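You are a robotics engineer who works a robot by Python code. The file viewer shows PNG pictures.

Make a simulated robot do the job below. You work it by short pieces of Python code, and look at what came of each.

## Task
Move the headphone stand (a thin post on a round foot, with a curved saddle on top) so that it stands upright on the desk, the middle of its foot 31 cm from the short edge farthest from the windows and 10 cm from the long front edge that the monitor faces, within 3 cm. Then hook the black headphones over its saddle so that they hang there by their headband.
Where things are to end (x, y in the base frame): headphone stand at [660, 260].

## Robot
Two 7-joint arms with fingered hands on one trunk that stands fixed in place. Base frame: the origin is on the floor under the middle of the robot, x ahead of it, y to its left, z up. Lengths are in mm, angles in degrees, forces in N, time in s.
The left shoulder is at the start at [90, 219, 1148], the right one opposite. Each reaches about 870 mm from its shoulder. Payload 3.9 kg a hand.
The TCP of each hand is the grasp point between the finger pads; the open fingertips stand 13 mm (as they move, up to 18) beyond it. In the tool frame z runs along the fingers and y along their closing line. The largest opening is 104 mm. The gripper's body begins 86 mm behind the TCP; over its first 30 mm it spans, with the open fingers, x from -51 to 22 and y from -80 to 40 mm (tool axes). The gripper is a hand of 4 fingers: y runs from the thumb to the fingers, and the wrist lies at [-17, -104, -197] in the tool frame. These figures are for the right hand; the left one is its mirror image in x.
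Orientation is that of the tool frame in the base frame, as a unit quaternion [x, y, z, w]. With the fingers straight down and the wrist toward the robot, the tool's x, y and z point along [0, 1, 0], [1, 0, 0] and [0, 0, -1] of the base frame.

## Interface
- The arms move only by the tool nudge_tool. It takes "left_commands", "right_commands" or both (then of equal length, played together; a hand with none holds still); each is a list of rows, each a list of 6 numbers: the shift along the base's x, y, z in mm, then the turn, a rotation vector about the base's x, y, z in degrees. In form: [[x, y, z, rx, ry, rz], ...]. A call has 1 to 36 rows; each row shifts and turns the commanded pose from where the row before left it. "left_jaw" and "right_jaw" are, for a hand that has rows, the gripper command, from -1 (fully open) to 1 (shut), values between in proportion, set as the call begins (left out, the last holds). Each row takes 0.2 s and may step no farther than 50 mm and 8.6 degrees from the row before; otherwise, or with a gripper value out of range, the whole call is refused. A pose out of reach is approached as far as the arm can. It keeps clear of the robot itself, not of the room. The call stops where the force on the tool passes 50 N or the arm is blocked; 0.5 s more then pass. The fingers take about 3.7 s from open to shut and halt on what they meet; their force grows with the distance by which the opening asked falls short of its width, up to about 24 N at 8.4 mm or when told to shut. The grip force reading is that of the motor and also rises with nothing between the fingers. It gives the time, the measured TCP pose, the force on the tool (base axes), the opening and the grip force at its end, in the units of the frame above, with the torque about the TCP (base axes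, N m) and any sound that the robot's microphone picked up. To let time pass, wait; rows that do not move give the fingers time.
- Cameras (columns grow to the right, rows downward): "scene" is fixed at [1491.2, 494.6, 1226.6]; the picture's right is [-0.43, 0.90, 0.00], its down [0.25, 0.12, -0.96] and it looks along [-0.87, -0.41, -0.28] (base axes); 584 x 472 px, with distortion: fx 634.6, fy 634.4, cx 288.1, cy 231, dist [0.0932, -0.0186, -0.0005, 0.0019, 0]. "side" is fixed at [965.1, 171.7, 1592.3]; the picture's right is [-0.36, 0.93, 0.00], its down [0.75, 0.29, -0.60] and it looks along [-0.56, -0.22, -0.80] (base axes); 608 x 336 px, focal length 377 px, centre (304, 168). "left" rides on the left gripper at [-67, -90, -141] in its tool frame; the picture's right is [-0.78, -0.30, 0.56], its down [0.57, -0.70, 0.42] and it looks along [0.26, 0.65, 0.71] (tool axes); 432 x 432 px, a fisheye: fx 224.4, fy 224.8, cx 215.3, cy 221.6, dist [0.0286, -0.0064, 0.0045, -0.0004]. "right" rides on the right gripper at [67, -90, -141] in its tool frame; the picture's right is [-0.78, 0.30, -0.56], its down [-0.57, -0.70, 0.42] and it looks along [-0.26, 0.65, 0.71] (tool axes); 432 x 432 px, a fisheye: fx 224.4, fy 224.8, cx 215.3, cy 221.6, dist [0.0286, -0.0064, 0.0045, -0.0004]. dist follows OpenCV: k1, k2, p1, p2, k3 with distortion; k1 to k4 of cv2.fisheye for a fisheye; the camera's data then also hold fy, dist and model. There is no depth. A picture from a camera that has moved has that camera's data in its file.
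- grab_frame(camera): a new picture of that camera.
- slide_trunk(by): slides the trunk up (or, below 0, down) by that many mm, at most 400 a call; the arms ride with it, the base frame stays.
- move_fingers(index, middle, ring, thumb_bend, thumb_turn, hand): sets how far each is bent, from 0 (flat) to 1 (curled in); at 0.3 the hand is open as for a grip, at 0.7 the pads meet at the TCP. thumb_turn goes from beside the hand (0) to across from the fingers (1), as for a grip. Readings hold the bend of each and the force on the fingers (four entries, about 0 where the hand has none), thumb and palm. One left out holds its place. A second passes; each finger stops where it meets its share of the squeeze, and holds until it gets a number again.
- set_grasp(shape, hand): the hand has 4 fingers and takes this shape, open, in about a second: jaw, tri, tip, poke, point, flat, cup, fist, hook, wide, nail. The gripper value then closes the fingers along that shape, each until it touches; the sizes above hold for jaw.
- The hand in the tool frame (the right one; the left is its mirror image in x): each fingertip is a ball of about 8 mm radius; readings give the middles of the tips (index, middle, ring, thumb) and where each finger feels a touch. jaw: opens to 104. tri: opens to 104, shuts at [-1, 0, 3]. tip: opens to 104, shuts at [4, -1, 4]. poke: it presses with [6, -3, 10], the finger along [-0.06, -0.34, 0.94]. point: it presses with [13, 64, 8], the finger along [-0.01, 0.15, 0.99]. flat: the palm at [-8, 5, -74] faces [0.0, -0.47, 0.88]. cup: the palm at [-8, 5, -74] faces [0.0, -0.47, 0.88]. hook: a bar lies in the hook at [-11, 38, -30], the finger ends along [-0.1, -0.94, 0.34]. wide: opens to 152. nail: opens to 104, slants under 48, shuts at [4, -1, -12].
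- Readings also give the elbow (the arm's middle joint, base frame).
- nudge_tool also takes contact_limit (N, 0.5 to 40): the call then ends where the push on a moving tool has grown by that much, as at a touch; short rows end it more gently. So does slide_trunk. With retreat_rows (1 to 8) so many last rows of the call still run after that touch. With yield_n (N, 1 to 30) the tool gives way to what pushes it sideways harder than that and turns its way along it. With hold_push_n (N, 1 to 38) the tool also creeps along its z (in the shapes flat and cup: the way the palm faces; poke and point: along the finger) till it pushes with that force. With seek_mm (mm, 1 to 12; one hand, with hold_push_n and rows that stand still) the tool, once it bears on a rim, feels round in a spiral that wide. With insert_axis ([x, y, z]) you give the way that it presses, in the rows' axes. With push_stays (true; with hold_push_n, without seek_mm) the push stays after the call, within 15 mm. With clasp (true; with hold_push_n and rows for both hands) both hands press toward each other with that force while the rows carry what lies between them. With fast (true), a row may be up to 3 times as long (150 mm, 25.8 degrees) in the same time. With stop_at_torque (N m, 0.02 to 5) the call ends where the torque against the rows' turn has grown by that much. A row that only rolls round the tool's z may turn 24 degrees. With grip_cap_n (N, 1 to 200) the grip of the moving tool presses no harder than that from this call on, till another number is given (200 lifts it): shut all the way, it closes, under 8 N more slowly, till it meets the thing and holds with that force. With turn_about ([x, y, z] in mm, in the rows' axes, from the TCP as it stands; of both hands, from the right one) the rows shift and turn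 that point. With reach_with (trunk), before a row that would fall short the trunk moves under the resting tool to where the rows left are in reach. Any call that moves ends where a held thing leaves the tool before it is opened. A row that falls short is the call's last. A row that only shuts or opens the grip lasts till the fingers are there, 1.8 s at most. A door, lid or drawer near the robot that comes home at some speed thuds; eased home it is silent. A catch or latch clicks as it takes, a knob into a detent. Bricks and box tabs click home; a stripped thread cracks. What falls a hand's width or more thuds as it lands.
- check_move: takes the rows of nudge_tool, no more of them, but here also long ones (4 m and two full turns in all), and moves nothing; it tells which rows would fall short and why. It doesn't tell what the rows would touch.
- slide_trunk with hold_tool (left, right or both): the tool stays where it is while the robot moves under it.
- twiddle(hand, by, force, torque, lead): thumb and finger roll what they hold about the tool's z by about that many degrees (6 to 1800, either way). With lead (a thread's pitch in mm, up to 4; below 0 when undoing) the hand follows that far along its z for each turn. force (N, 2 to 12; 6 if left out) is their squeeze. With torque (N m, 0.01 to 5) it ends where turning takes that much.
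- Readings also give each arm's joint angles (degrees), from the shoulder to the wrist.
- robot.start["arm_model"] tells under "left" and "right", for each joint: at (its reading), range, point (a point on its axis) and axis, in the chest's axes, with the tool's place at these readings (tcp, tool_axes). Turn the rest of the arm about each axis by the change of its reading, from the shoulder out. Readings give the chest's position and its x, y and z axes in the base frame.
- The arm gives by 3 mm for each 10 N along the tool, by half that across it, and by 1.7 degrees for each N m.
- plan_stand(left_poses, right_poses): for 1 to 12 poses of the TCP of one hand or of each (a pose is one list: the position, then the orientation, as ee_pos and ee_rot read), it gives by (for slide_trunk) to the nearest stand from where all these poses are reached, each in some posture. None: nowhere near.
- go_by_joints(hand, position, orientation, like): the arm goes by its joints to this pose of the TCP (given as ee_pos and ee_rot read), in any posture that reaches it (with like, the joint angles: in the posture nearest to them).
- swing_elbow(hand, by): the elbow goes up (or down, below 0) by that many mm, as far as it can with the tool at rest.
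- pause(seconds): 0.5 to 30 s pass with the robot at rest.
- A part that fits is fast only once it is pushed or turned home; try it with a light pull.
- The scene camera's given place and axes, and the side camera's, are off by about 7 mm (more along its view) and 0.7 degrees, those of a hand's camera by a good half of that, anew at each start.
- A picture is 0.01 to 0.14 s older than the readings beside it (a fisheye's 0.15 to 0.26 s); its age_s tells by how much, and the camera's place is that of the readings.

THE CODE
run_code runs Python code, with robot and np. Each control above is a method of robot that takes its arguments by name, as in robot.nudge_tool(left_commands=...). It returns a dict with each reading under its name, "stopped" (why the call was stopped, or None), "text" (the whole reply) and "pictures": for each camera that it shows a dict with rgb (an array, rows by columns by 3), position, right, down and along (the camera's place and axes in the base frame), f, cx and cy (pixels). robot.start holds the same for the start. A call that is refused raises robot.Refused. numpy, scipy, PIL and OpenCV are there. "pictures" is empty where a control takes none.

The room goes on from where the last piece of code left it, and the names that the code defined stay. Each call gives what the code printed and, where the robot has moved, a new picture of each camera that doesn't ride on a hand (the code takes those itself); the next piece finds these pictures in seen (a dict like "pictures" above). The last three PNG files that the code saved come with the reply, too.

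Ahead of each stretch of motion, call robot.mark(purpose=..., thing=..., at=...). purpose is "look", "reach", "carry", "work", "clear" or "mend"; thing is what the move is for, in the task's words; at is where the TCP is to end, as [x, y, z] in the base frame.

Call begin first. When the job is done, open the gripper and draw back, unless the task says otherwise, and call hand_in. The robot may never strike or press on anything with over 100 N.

Request:
begin()

```text
The code runs in /workdir/runs/start0.
time: 0.0
left_ee_pos: [611.0, 126.8, 1106.1]
left_ee_rot: [0.707, 0.707, 0.0, 0.0]
left_ft_force: [0.2, 0.5, 0.3]
left_wrist_torque: [-0.03, 0.0, 0.01]
left_grip_width: 103.6
left_gripper_force: 0.0
left_shape: jaw
left_bend: [0.3, 0.3, 0.3, 0.3, 0.98]
left_finger forces: [0.0, 0.0, 0.1, 0.1, 0.0, 0.0]
left_fingertips: [[-11.7, 60.2, 3.3], [10.4, 60.3, 3.8], [35.2, 60.0, 0.3], [0.5, -60.5, 0.7]]
left_joint angles: [74.2, 57.0, -37.4, 91.3, -116.9, 92.7, -139.0]
left_elbow: [320.6, 393.3, 1159.9]
right_ee_pos: [497.5, -346.5, 1117.4]
right_ee_rot: [0.707, 0.707, 0.0, 0.0]
right_ft_force: [0.3, 0.1, -0.5]
right_wrist_torque: [-0.01, 0.01, -0.01]
right_grip_width: 103.5
right_gripper_force: 0.0
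right_shape: jaw
right_bend: [0.3, 0.3, 0.3, 0.3, 0.98]
right_finger forces: [0.0, 0.0, 0.1, 0.0, 0.0, 0.0]
right_fingertips: [[12.0, 59.0, 2.1], [-11.5, 59.8, 3.9], [-34.9, 58.4, 0.3], [0.4, -60.6, 1.6]]
right_joint angles: [16.2, 84.2, 15.5, 126.8, 80.2, -89.7, 39.2]
right_elbow: [134.0, -508.4, 1125.5]
trunk travel left (down, up): [-587.0, 353.0]
chest position: [0.7, -0.4, 1133.4]
chest axes: [[1.0, -0.0002, -0.0002], [0.0002, 1.0, 0.0001], [0.0002, -0.0001, 1.0]]
at 0 s; pictures: scene, side
```

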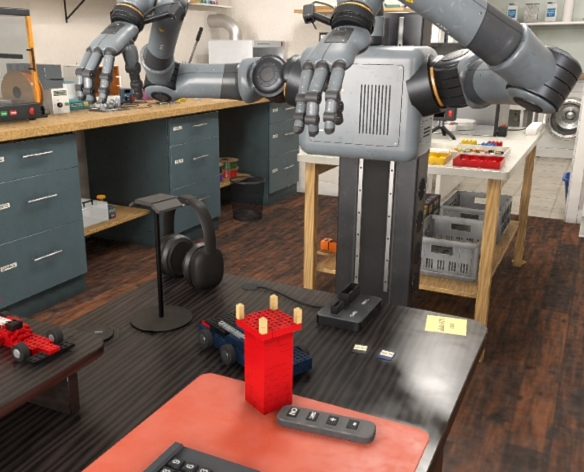

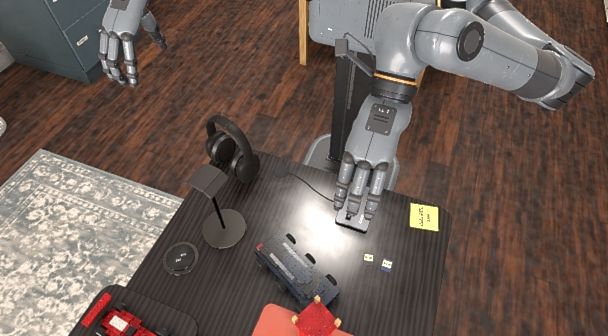

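```python
from PIL import Image
import cv2, json
print(robot.start.keys())
P=robot.start['pictures']
for k,v in P.items():
    print(k,{a:b for a,b in v.items() if a!='rgb'})
def save(p,name,s=2,box=None):
    im=Image.fromarray(np.asarray(p['rgb']).astype(np.uint8))
    if box: im=im.crop(box)
    im=im.resize((int(im.width*s),int(im.height*s)),Image.LANCZOS); im.save(name)
save(P['scene'],'scene.png',2.5); save(P['side'],'side.png',2.5)
L=robot.grab_frame(camera='left'); R=robot.grab_frame(camera='right')
print(L.keys())
L0=L['pictures']['left']; R0=R['pictures']['right']
im=np.hstack([L0['rgb'],R0['rgb']]); Image.fromarray(im).resize((1728,864),Image.LANCZOS).save('hands.png')
print(robot.start['arm_model'])
```

```text
dict_keys(['stopped', 'text', 'time', 'left_ee_pos', 'left_ee_rot', 'left_ft_force', 'left_wrist_torque', 'left_grip_width', 'left_gripper_force', 'left_shape', 'left_bend', 'left_finger forces', 'left_fingertips', 'left_joint angles', 'left_elbow', 'right_ee_pos', 'right_ee_rot', 'right_ft_force', 'right_wrist_torque', 'right_grip_width', 'right_gripper_force', 'right_shape', 'right_bend', 'right_finger forces', 'right_fingertips', 'right_joint angles', 'right_elbow', 'trunk travel left (down, up)', 'chest position', 'chest axes', 'pictures', 'arm_model'])
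scene {'position': array([1491.2,  494.6, 1226.6]), 'right': array([-0.4321,  0.9018,  0.    ]), 'down': array([ 0.253 ,  0.1213, -0.9598]), 'along': array([-0.8656, -0.4148, -0.2806]), 'f': 634.6, 'cx': 288.1, 'cy': 231.0, 'fy': 634.4, 'dist': array([ 0.0932, -0.0186, -0.0005,  0.0019,  0.    ]), 'model': 'radial', 'age_s': 0.045}
right {'position': array([ 407.1, -279.7, 1258.1]), 'right': array([ 0.2967, -0.7748,  0.5582]), 'down': array([-0.7011, -0.5737, -0.4237]), 'along': array([ 0.6485, -0.2656, -0.7134]), 'f': 224.4, 'cx': 215.3, 'cy': 221.6, 'fy': 224.8, 'dist': array([ 0.0286, -0.0064,  0.0045, -0.0004]), 'model': 'fisheye', 'age_s': 0.235}
left {'position': array([ 521.5,   59. , 1247.1]), 'right': array([-0.2977, -0.7749, -0.5575]), 'down': array([-0.7015,  0.5737, -0.4228]), 'along': array([ 0.6475,  0.2652, -0.7144]), 'f': 224.4, 'cx': 215.3, 'cy': 221.6, 'fy': 224.8, 'dist': array([ 0.0286, -0.0064,  0.0045, -0.0004]), 'model': 'fisheye', 'age_s': 0.19}
side {'position': array([ 965.1,  171.7, 1592.3]), 'right': array([-0.3604,  0.9328,  0.    ]), 'down': array([ 0.7474,  0.2887, -0.5984]), 'along': array([-0.5582, -0.2156, -0.8012]), 'f': 377.0, 'cx': 304.0, 'cy': 168.0, 'age_s': 0.042}
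dict_keys(['stopped', 'text', 'taken', 'pictures'])
{'left': {'at': [74.22, 57.0, -37.4, 91.29, -116.91, 92.71, -139.01], 'range': [[-66.0, 170.0], [-23.0, 147.0], [-147.0, 147.0], [2.0, 144.0], [-164.0, 164.0], [-115.0, 115.0], [-172.0, 172.0]], 'point': [[69.8, 153.6, 0.1], [89.6, 218.7, 14.4], [153.7, 277.1, 13.5], [320.9, 394.4, 26.0], [405.9, 342.5, 79.7], [506.5, 144.2, 169.3], [539.6, 144.2, 125.4]], 'axis': [[0.0001, -0.9554, -0.2955], [0.2718, -0.2843, 0.9194], [-0.7392, -0.6734, 0.0103], [0.3244, -0.3694, -0.8708], [-0.5734, 0.6553, -0.4916], [0.524, 0.7547, 0.3948], [-0.6019, 0.0001, 0.7985]], 'slides': [False, False, False, False, False, False, False], 'tcp': [611.0, 127.3, -27.2], 'tool_axes': [[0.0002, 1.0, 0.0], [1.0, -0.0002, 0.0002], [0.0002, 0.0, -1.0]]}, 'right': {'at': [16.18, 84.24, 15.52, 126.76, 80.22, -89.75, 39.23], 'range': [[-66.0, 170.0], [-23.0, 147.0], [-147.0, 147.0], [2.0, 144.0], [-164.0, 164.0], [-115.0, 115.0], [-172.0, 172.0]], 'point': [[69.8, -153.5, 0.1], [75.5, -222.7, 0.9], [85.0, -308.7, -6.5], [132.5, -507.7, -8.5], [218.1, -461.4, 49.0], [393.2, -362.5, 179.7], [426.3, -362.5, 135.8]], 'axis': [[-0.0001, -0.9553, 0.2956], [-0.9603, -0.0824, -0.2664], [0.1087, -0.9904, -0.0855], [-0.5045, -0.129, 0.8537], [0.6212, 0.6325, 0.4627], [0.5053, -0.7745, 0.3805], [0.6017, 0.0002, -0.7987]], 'slides': [False, False, False, False, False, False, False], 'tcp': [497.6, -345.7, -16.9], 'tool_axes': [[-0.0003, 1.0, 0.0001], [1.0, 0.0003, -0.0001], [-0.0001, 0.0001, -1.0]]}}
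at 0 s; pictures: scene.png, side.png, hands.png
```

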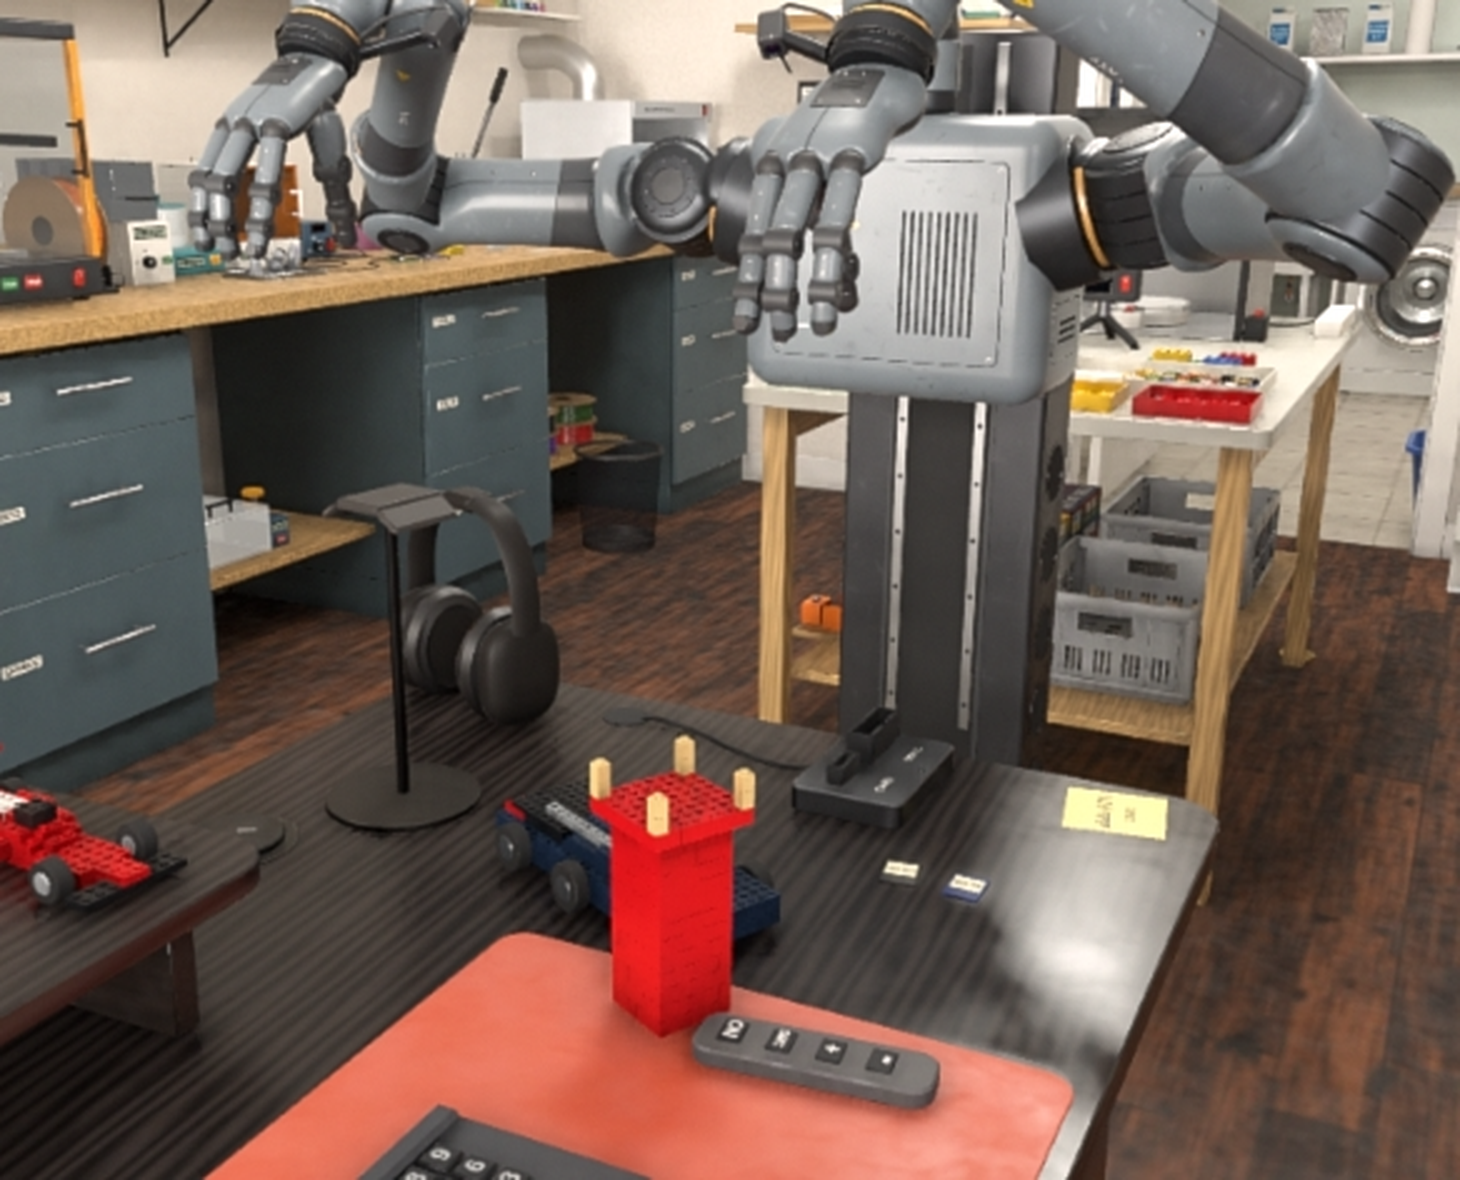

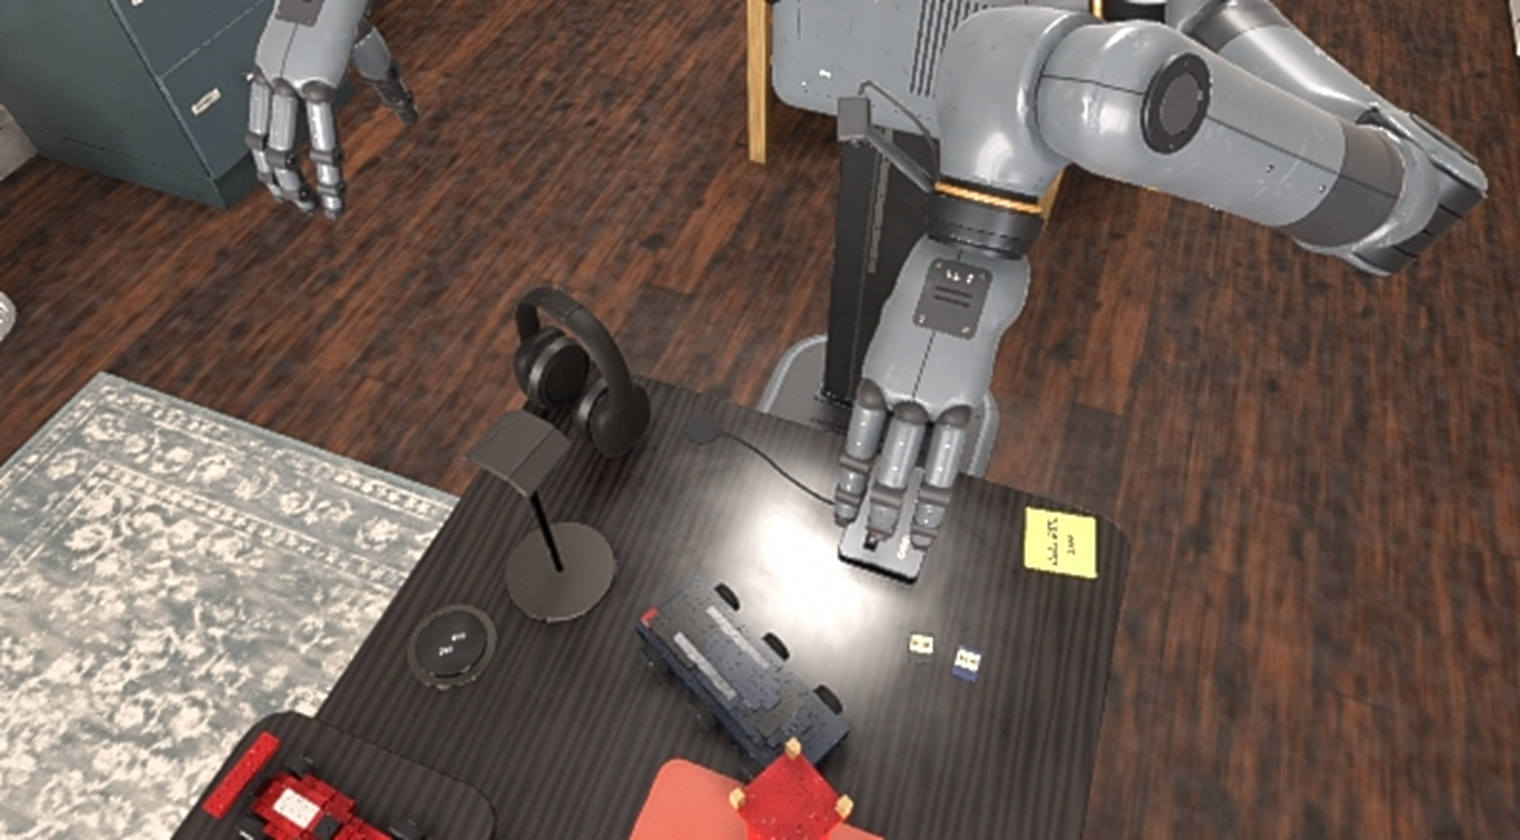

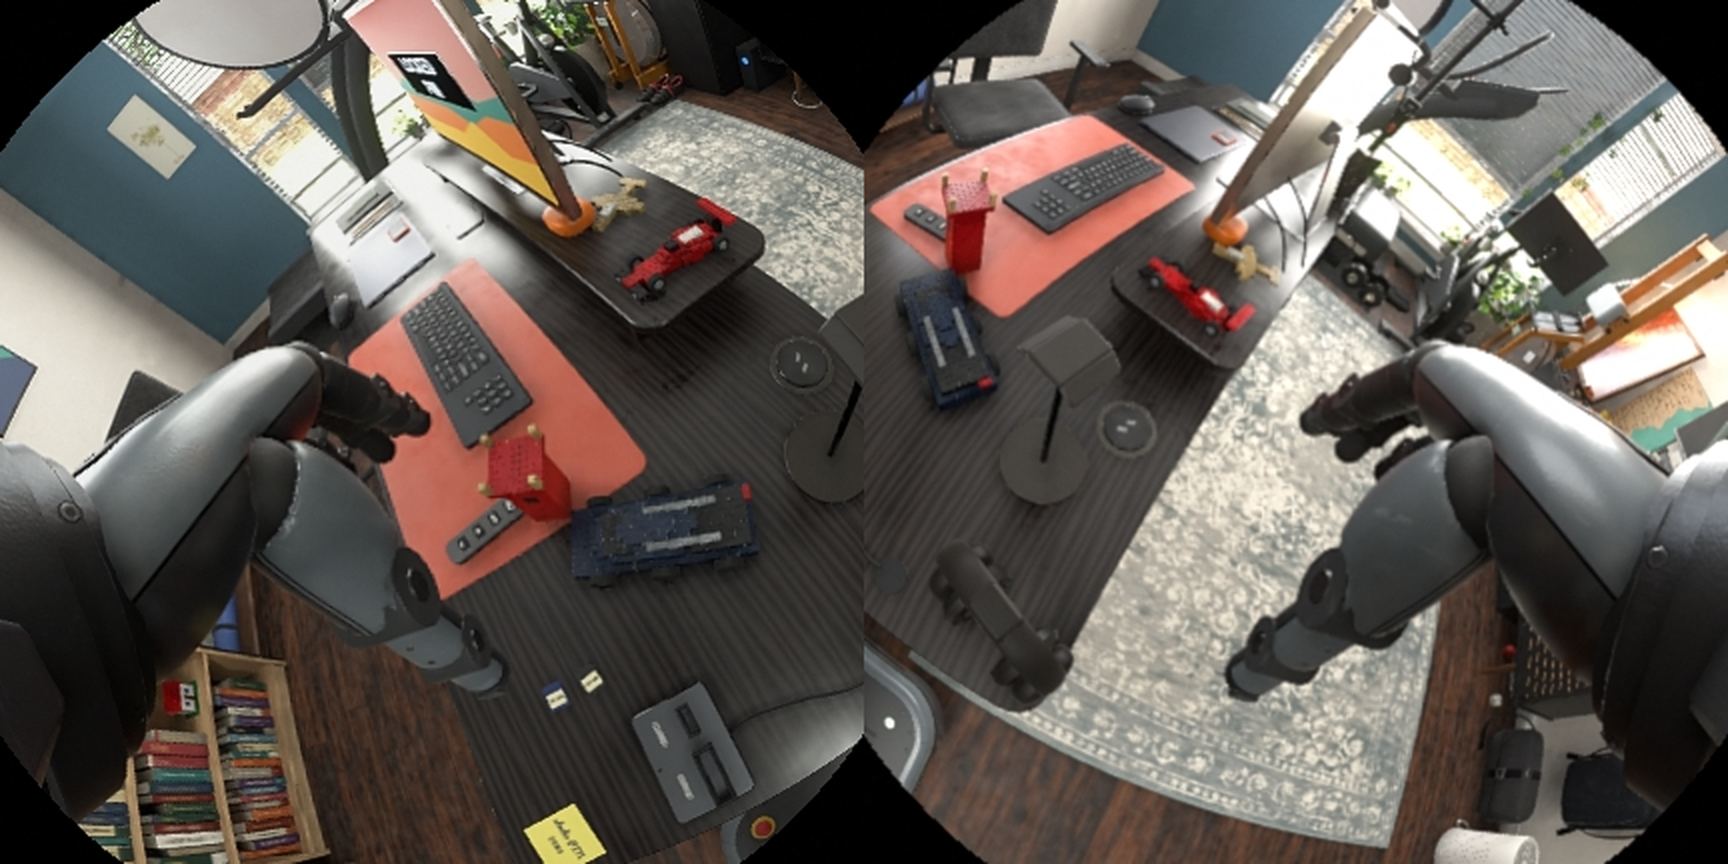

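```python
from scipy.spatial.transform import Rotation as Rot
from scipy.optimize import least_squares
np.set_printoptions(precision=1,suppress=True,linewidth=160)
def KD(p):
    return np.array([[p['f'],0,p['cx']],[0,p.get('fy',p['f']),p['cy']],[0,0,1.]]), np.array(p.get('dist',np.zeros(5)),float)
def axes(p): return np.array([p['right'],p['down'],p['along']],float)
def ray(p,uv):
    K,D=KD(p); pt=np.array([[uv]],float)
    if p.get('model')=='fisheye': n=cv2.fisheye.undistortPoints(pt,K,D)[0,0]
    else: n=cv2.undistortPoints(pt,K,D)[0,0]
    d=np.array([n[0],n[1],1.])@axes(p)
    return np.array(p['position'],float), d/np.linalg.norm(d)
def proj(p,X):
    X=np.atleast_2d(np.array(X,float)); C=(X-p['position'])@axes(p).T
    K,D=KD(p)
    if p.get('model')=='fisheye':
        r=np.hypot(C[:,0],C[:,1]); th=np.arctan2(r,C[:,2]); td=th*(1+D[0]*th**2+D[1]*th**4+D[2]*th**6+D[3]*th**8)
        return np.c_[K[0,0]*td*C[:,0]/r+K[0,2],K[1,1]*td*C[:,1]/r+K[1,2]]
    return cv2.projectPoints(C.reshape(-1,1,3),np.zeros(3),np.zeros(3),K,D)[0].reshape(-1,2)
def tri(obs):
    A=np.zeros((3,3));b=np.zeros(3);rs=[ray(p,uv) for p,uv in obs]
    for o,d in rs:
        M=np.eye(3)-np.outer(d,d);A+=M;b+=M@o
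    X=np.linalg.solve(A,b)
    return X,[round(float(np.linalg.norm(np.cross(X-o,d))),1) for o,d in rs]
def onz(p,uv,z):
    o,d=ray(p,uv); return o+d*(z-o[2])/d[2]
from PIL import ImageDraw
def crop(p,box,s=8,gamma=1.0,pts=None,grid=10):
    a=np.asarray(p['rgb']).astype(float)/255
    a=(a**gamma*255).clip(0,255).astype(np.uint8)
    im=Image.fromarray(a).crop(box); im=im.resize((im.width*s,im.height*s),Image.BICUBIC)
    d=ImageDraw.Draw(im)
    if grid:
        for x in range((box[0]//grid+1)*grid,box[2],grid):
            X=(x-box[0]+.5)*s; d.line([X,0,X,8],fill='yellow'); d.text((X-8,9),str(x),fill='yellow')
        for y in range((box[1]//grid+1)*grid,box[3],grid):
            Y=(y-box[1]+.5)*s; d.line([0,Y,8,Y],fill='yellow'); d.text((10,Y-5),str(y),fill='yellow')
        for x in range((box[0]//grid+1)*grid,box[2],grid):
            for y in range((box[1]//grid+1)*grid,box[3],grid):
                X=(x-box[0]+.5)*s;Y=(y-box[1]+.5)*s; d.ellipse([X-1,Y-1,X+1,Y+1],fill='cyan')
    if pts is not None:
        for u,v in proj(p,pts):
            X=(u-box[0]+.5)*s;Y=(v-box[1]+.5)*s; d.ellipse([X-2,Y-2,X+2,Y+2],fill='red')
    return im
S0=P['scene'];D0=P['side']
crop(S0,(115,180,245,345),7,0.6).save('a.png')
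crop(D0,(170,100,280,260),7,0.6).save('b.png')
crop(R0,(10,140,160,370),5,0.6).save('c.png')
```

```text
at 0 s; pictures: a.png, b.png, c.png
```

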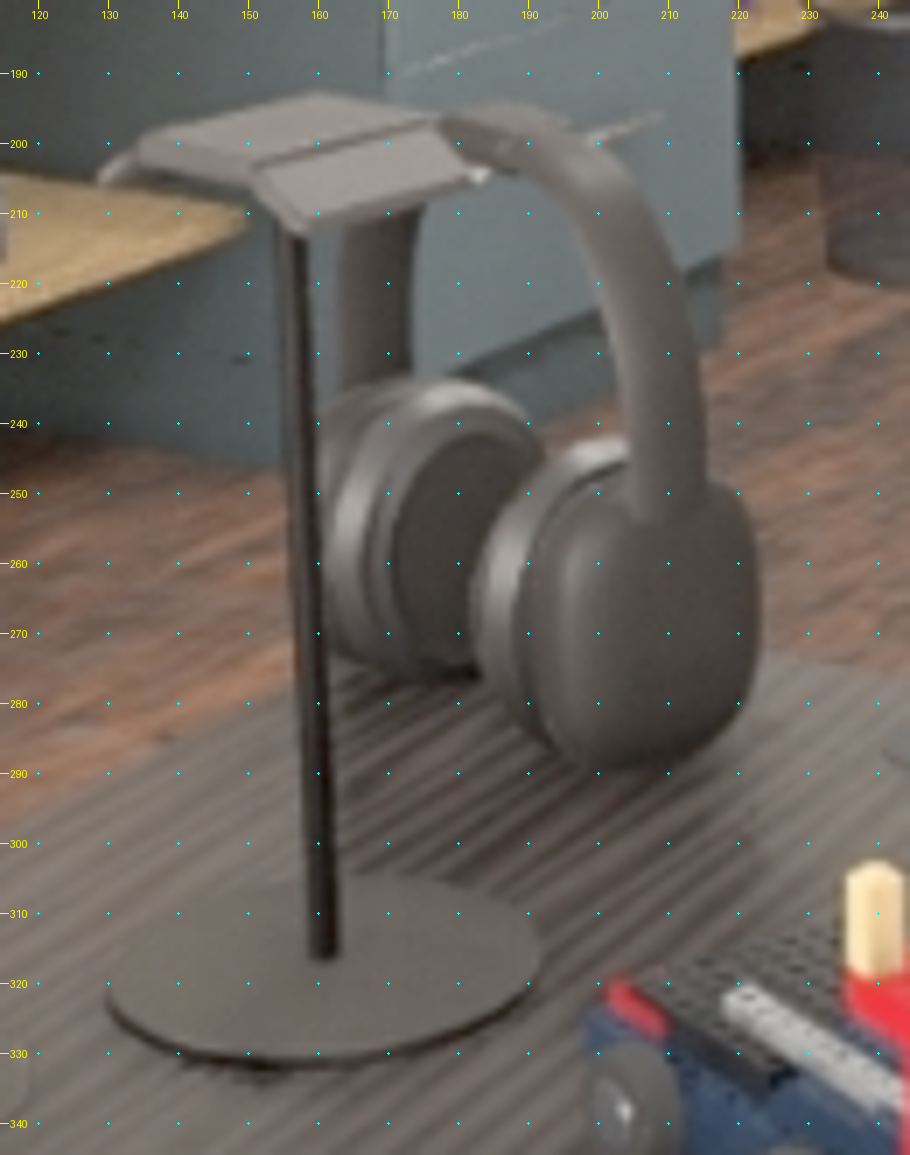

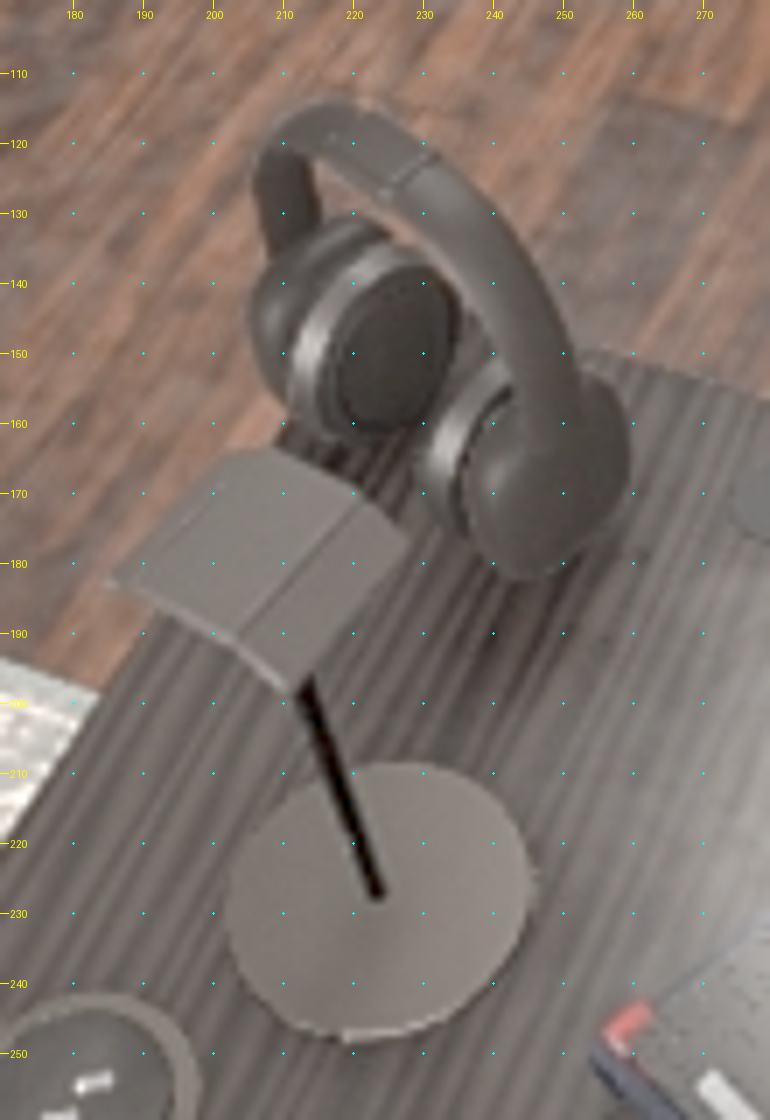

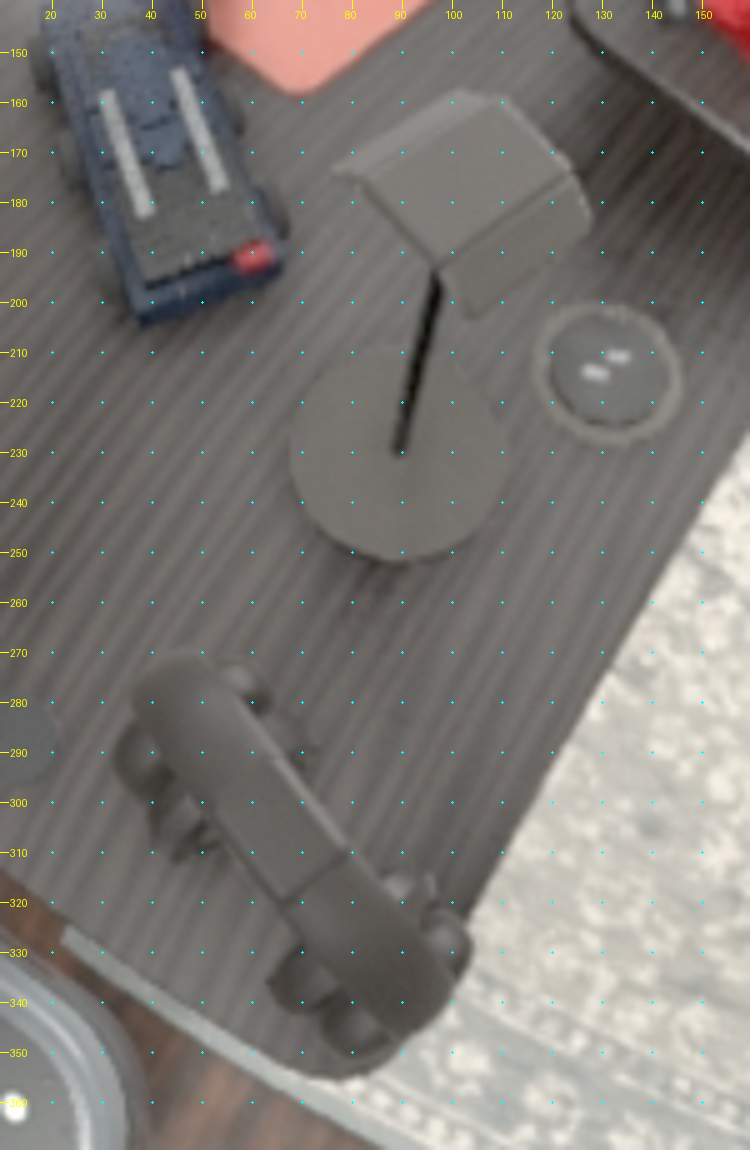

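```python
print('post base',tri([(S0,(160.8,316.5)),(D0,(223.5,227.6)),(R0,(89.3,230)),(L0,(416,227))]))
print('post base',tri([(S0,(160.8,316.5)),(D0,(223.5,227.6))]))
print('post base',tri([(L0,(416,227)),(R0,(89.3,230))]))
# saddle corners
print('ridge +y,+x',tri([(S0,(150.5,203)),(D0,(203.5,190.5)),(R0,(107,159))]))
print('ridge +y,-x',tri([(S0,(176,197)),(D0,(221.5,171)),(R0,(81.5,174))]))
print('low +y,+x',tri([(S0,(157.5,211.5)),(D0,(211,198)),(R0,(101,157.5))]))
print('low +y,-x',tri([(S0,(182,204.5)),(D0,(228,177)),(R0,(76,173.5))]))
print('ridge -y,+x',tri([(S0,(135,198.7)),(D0,(187,181.5)),(R0,(124,174))]))
print('ridge -y,-x',tri([(S0,(160,193)),(D0,(207.5,163.5)),(R0,(97.5,192))]))
print('hb seam',tri([(D0,(228,124.2)),(R0,(72.5,315))]))
print('hb seam',tri([(S0,(188,197)),(D0,(228,124.2))]))
print('sd1',tri([(S0,(360,347.5)),(D0,(368,257)),(L0,(295,340))]))
print('sd2',tri([(S0,(386.5,353)),(D0,(386.5,263.5)),(L0,(278.5,349))]))
crop(S0,(220,290,500,460),5,0.8).save('a.png')
crop(D0,(240,180,470,336),6,0.8).save('b.png')
crop(L0,(180,180,432,432),5,0.8).save('c.png')
```

```text
post base (array([ 617.7, -181.9,  740.9]), [6.0, 3.1, 5.4, 5.9])
post base (array([ 624.9, -176.2,  751. ]), [1.5, 1.5])
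post base (array([ 622. , -183.8,  723.5]), [0.5, 0.5])
ridge +y,+x (array([ 646.9, -168.3,  963.9]), [5.6, 5.1, 3.7])
ridge +y,-x (array([ 591.8, -157.2,  964.5]), [5.1, 4.7, 3.6])
low +y,+x (array([ 651. , -152.6,  951.4]), [5.9, 5.7, 4.3])
low +y,-x (array([ 593.6, -144.2,  952.3]), [5.5, 5.1, 4.3])
ridge -y,+x (array([ 640.4, -208.3,  966.2]), [5.4, 5.2, 3.6])
ridge -y,-x (array([ 584.2, -196. ,  964.9]), [6.2, 6.4, 4.3])
hb seam (array([ 417.7, -259.1,  884.8]), [10.1, 10.1])
hb seam (array([ 450.5, -224.8,  932.7]), [2.8, 2.8])
sd1 (array([565.1, 183.4, 740.4]), [0.9, 1.8, 1.1])
sd2 (array([563.6, 227.9, 738.9]), [1.4, 1.1, 0.4])
at 0 s; pictures: a.png, b.png, c.png
```

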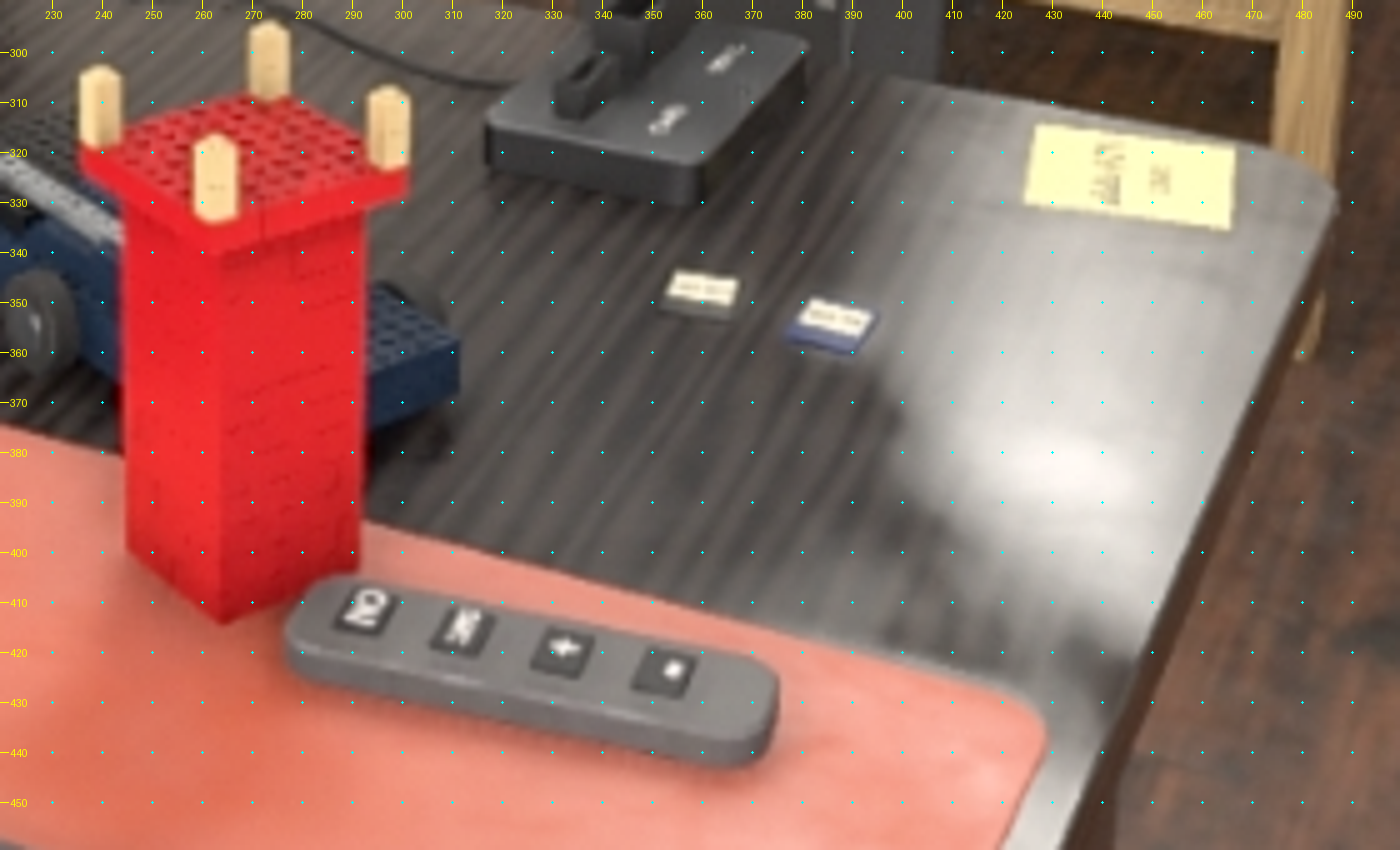

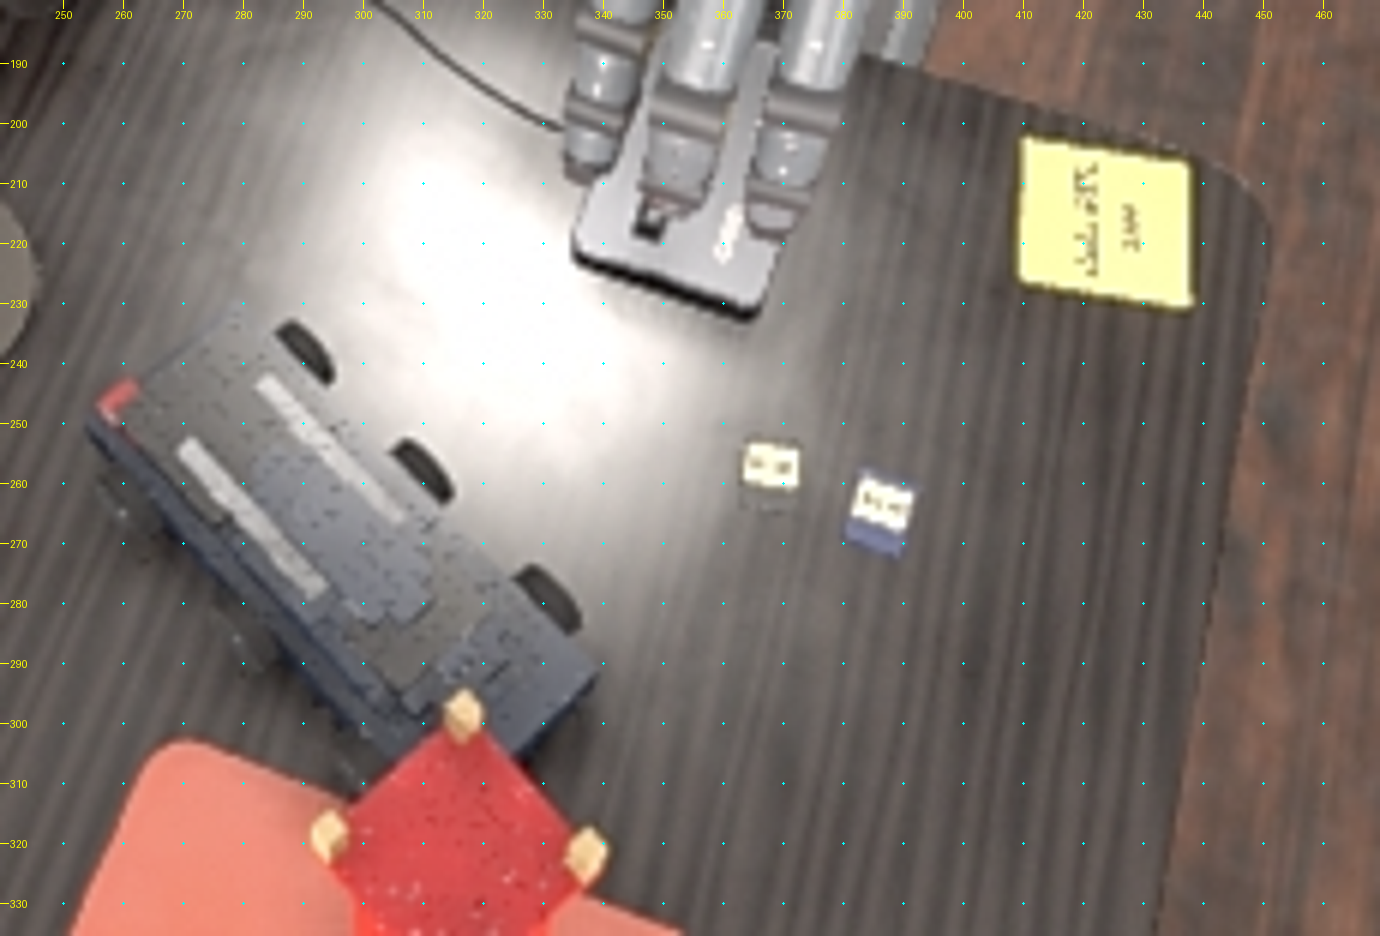

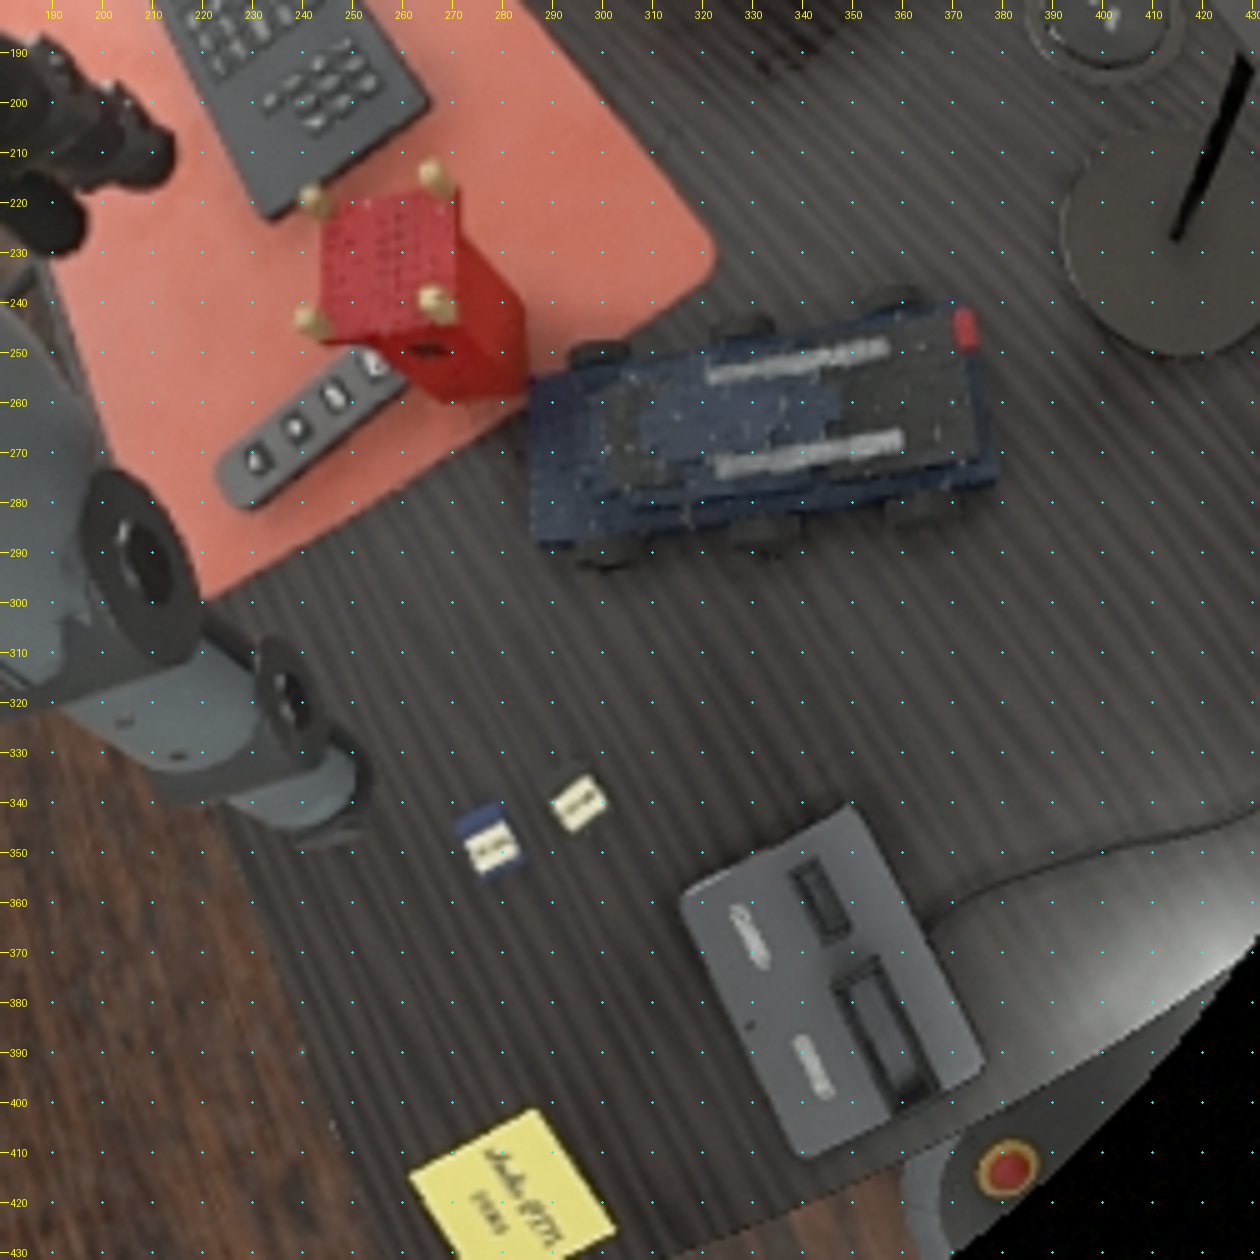

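```python
st=robot.start
def tips(r,h):
    return np.array(r[h+'_ee_pos'])+Rot.from_quat(r[h+'_ee_rot']).apply(np.array(r[h+'_fingertips']))
T=np.vstack([tips(st,'left'),tips(st,'right')])
a=crop(S0,(65,55,155,115),8,0.7,T); b=crop(S0,(275,85,365,145),8,0.7,T)
c=crop(D0,(90,30,180,95),8,0.7,T); d=crop(D0,(315,165,405,230),8,0.7,T)
im=Image.new('RGB',(1440,1000)); im.paste(a,(0,0)); im.paste(b,(720,0)); im.paste(c,(0,480)); im.paste(d,(720,480)); im.save('a.png')
crop(R0,(0,60,200,210),7,0.8).save('b.png')
print(proj(S0,T),proj(D0,T))
```

```text
[[296.7 136.1]
 [310.9 137.3]
 [327.4 135.8]
 [336.  125.2]
 [102.1 106.4]
 [ 91.9 106.8]
 [ 82.4 104.1]
 [138.4 101.1]] [[339.2 205.7]
 [353.3 210.6]
 [369.7 214.5]
 [368.5 149.3]
 [133.7  81. ]
 [123.6  79. ]
 [113.3  74.2]
 [164.   44.1]]
at 0 s; pictures: a.png, b.png
```

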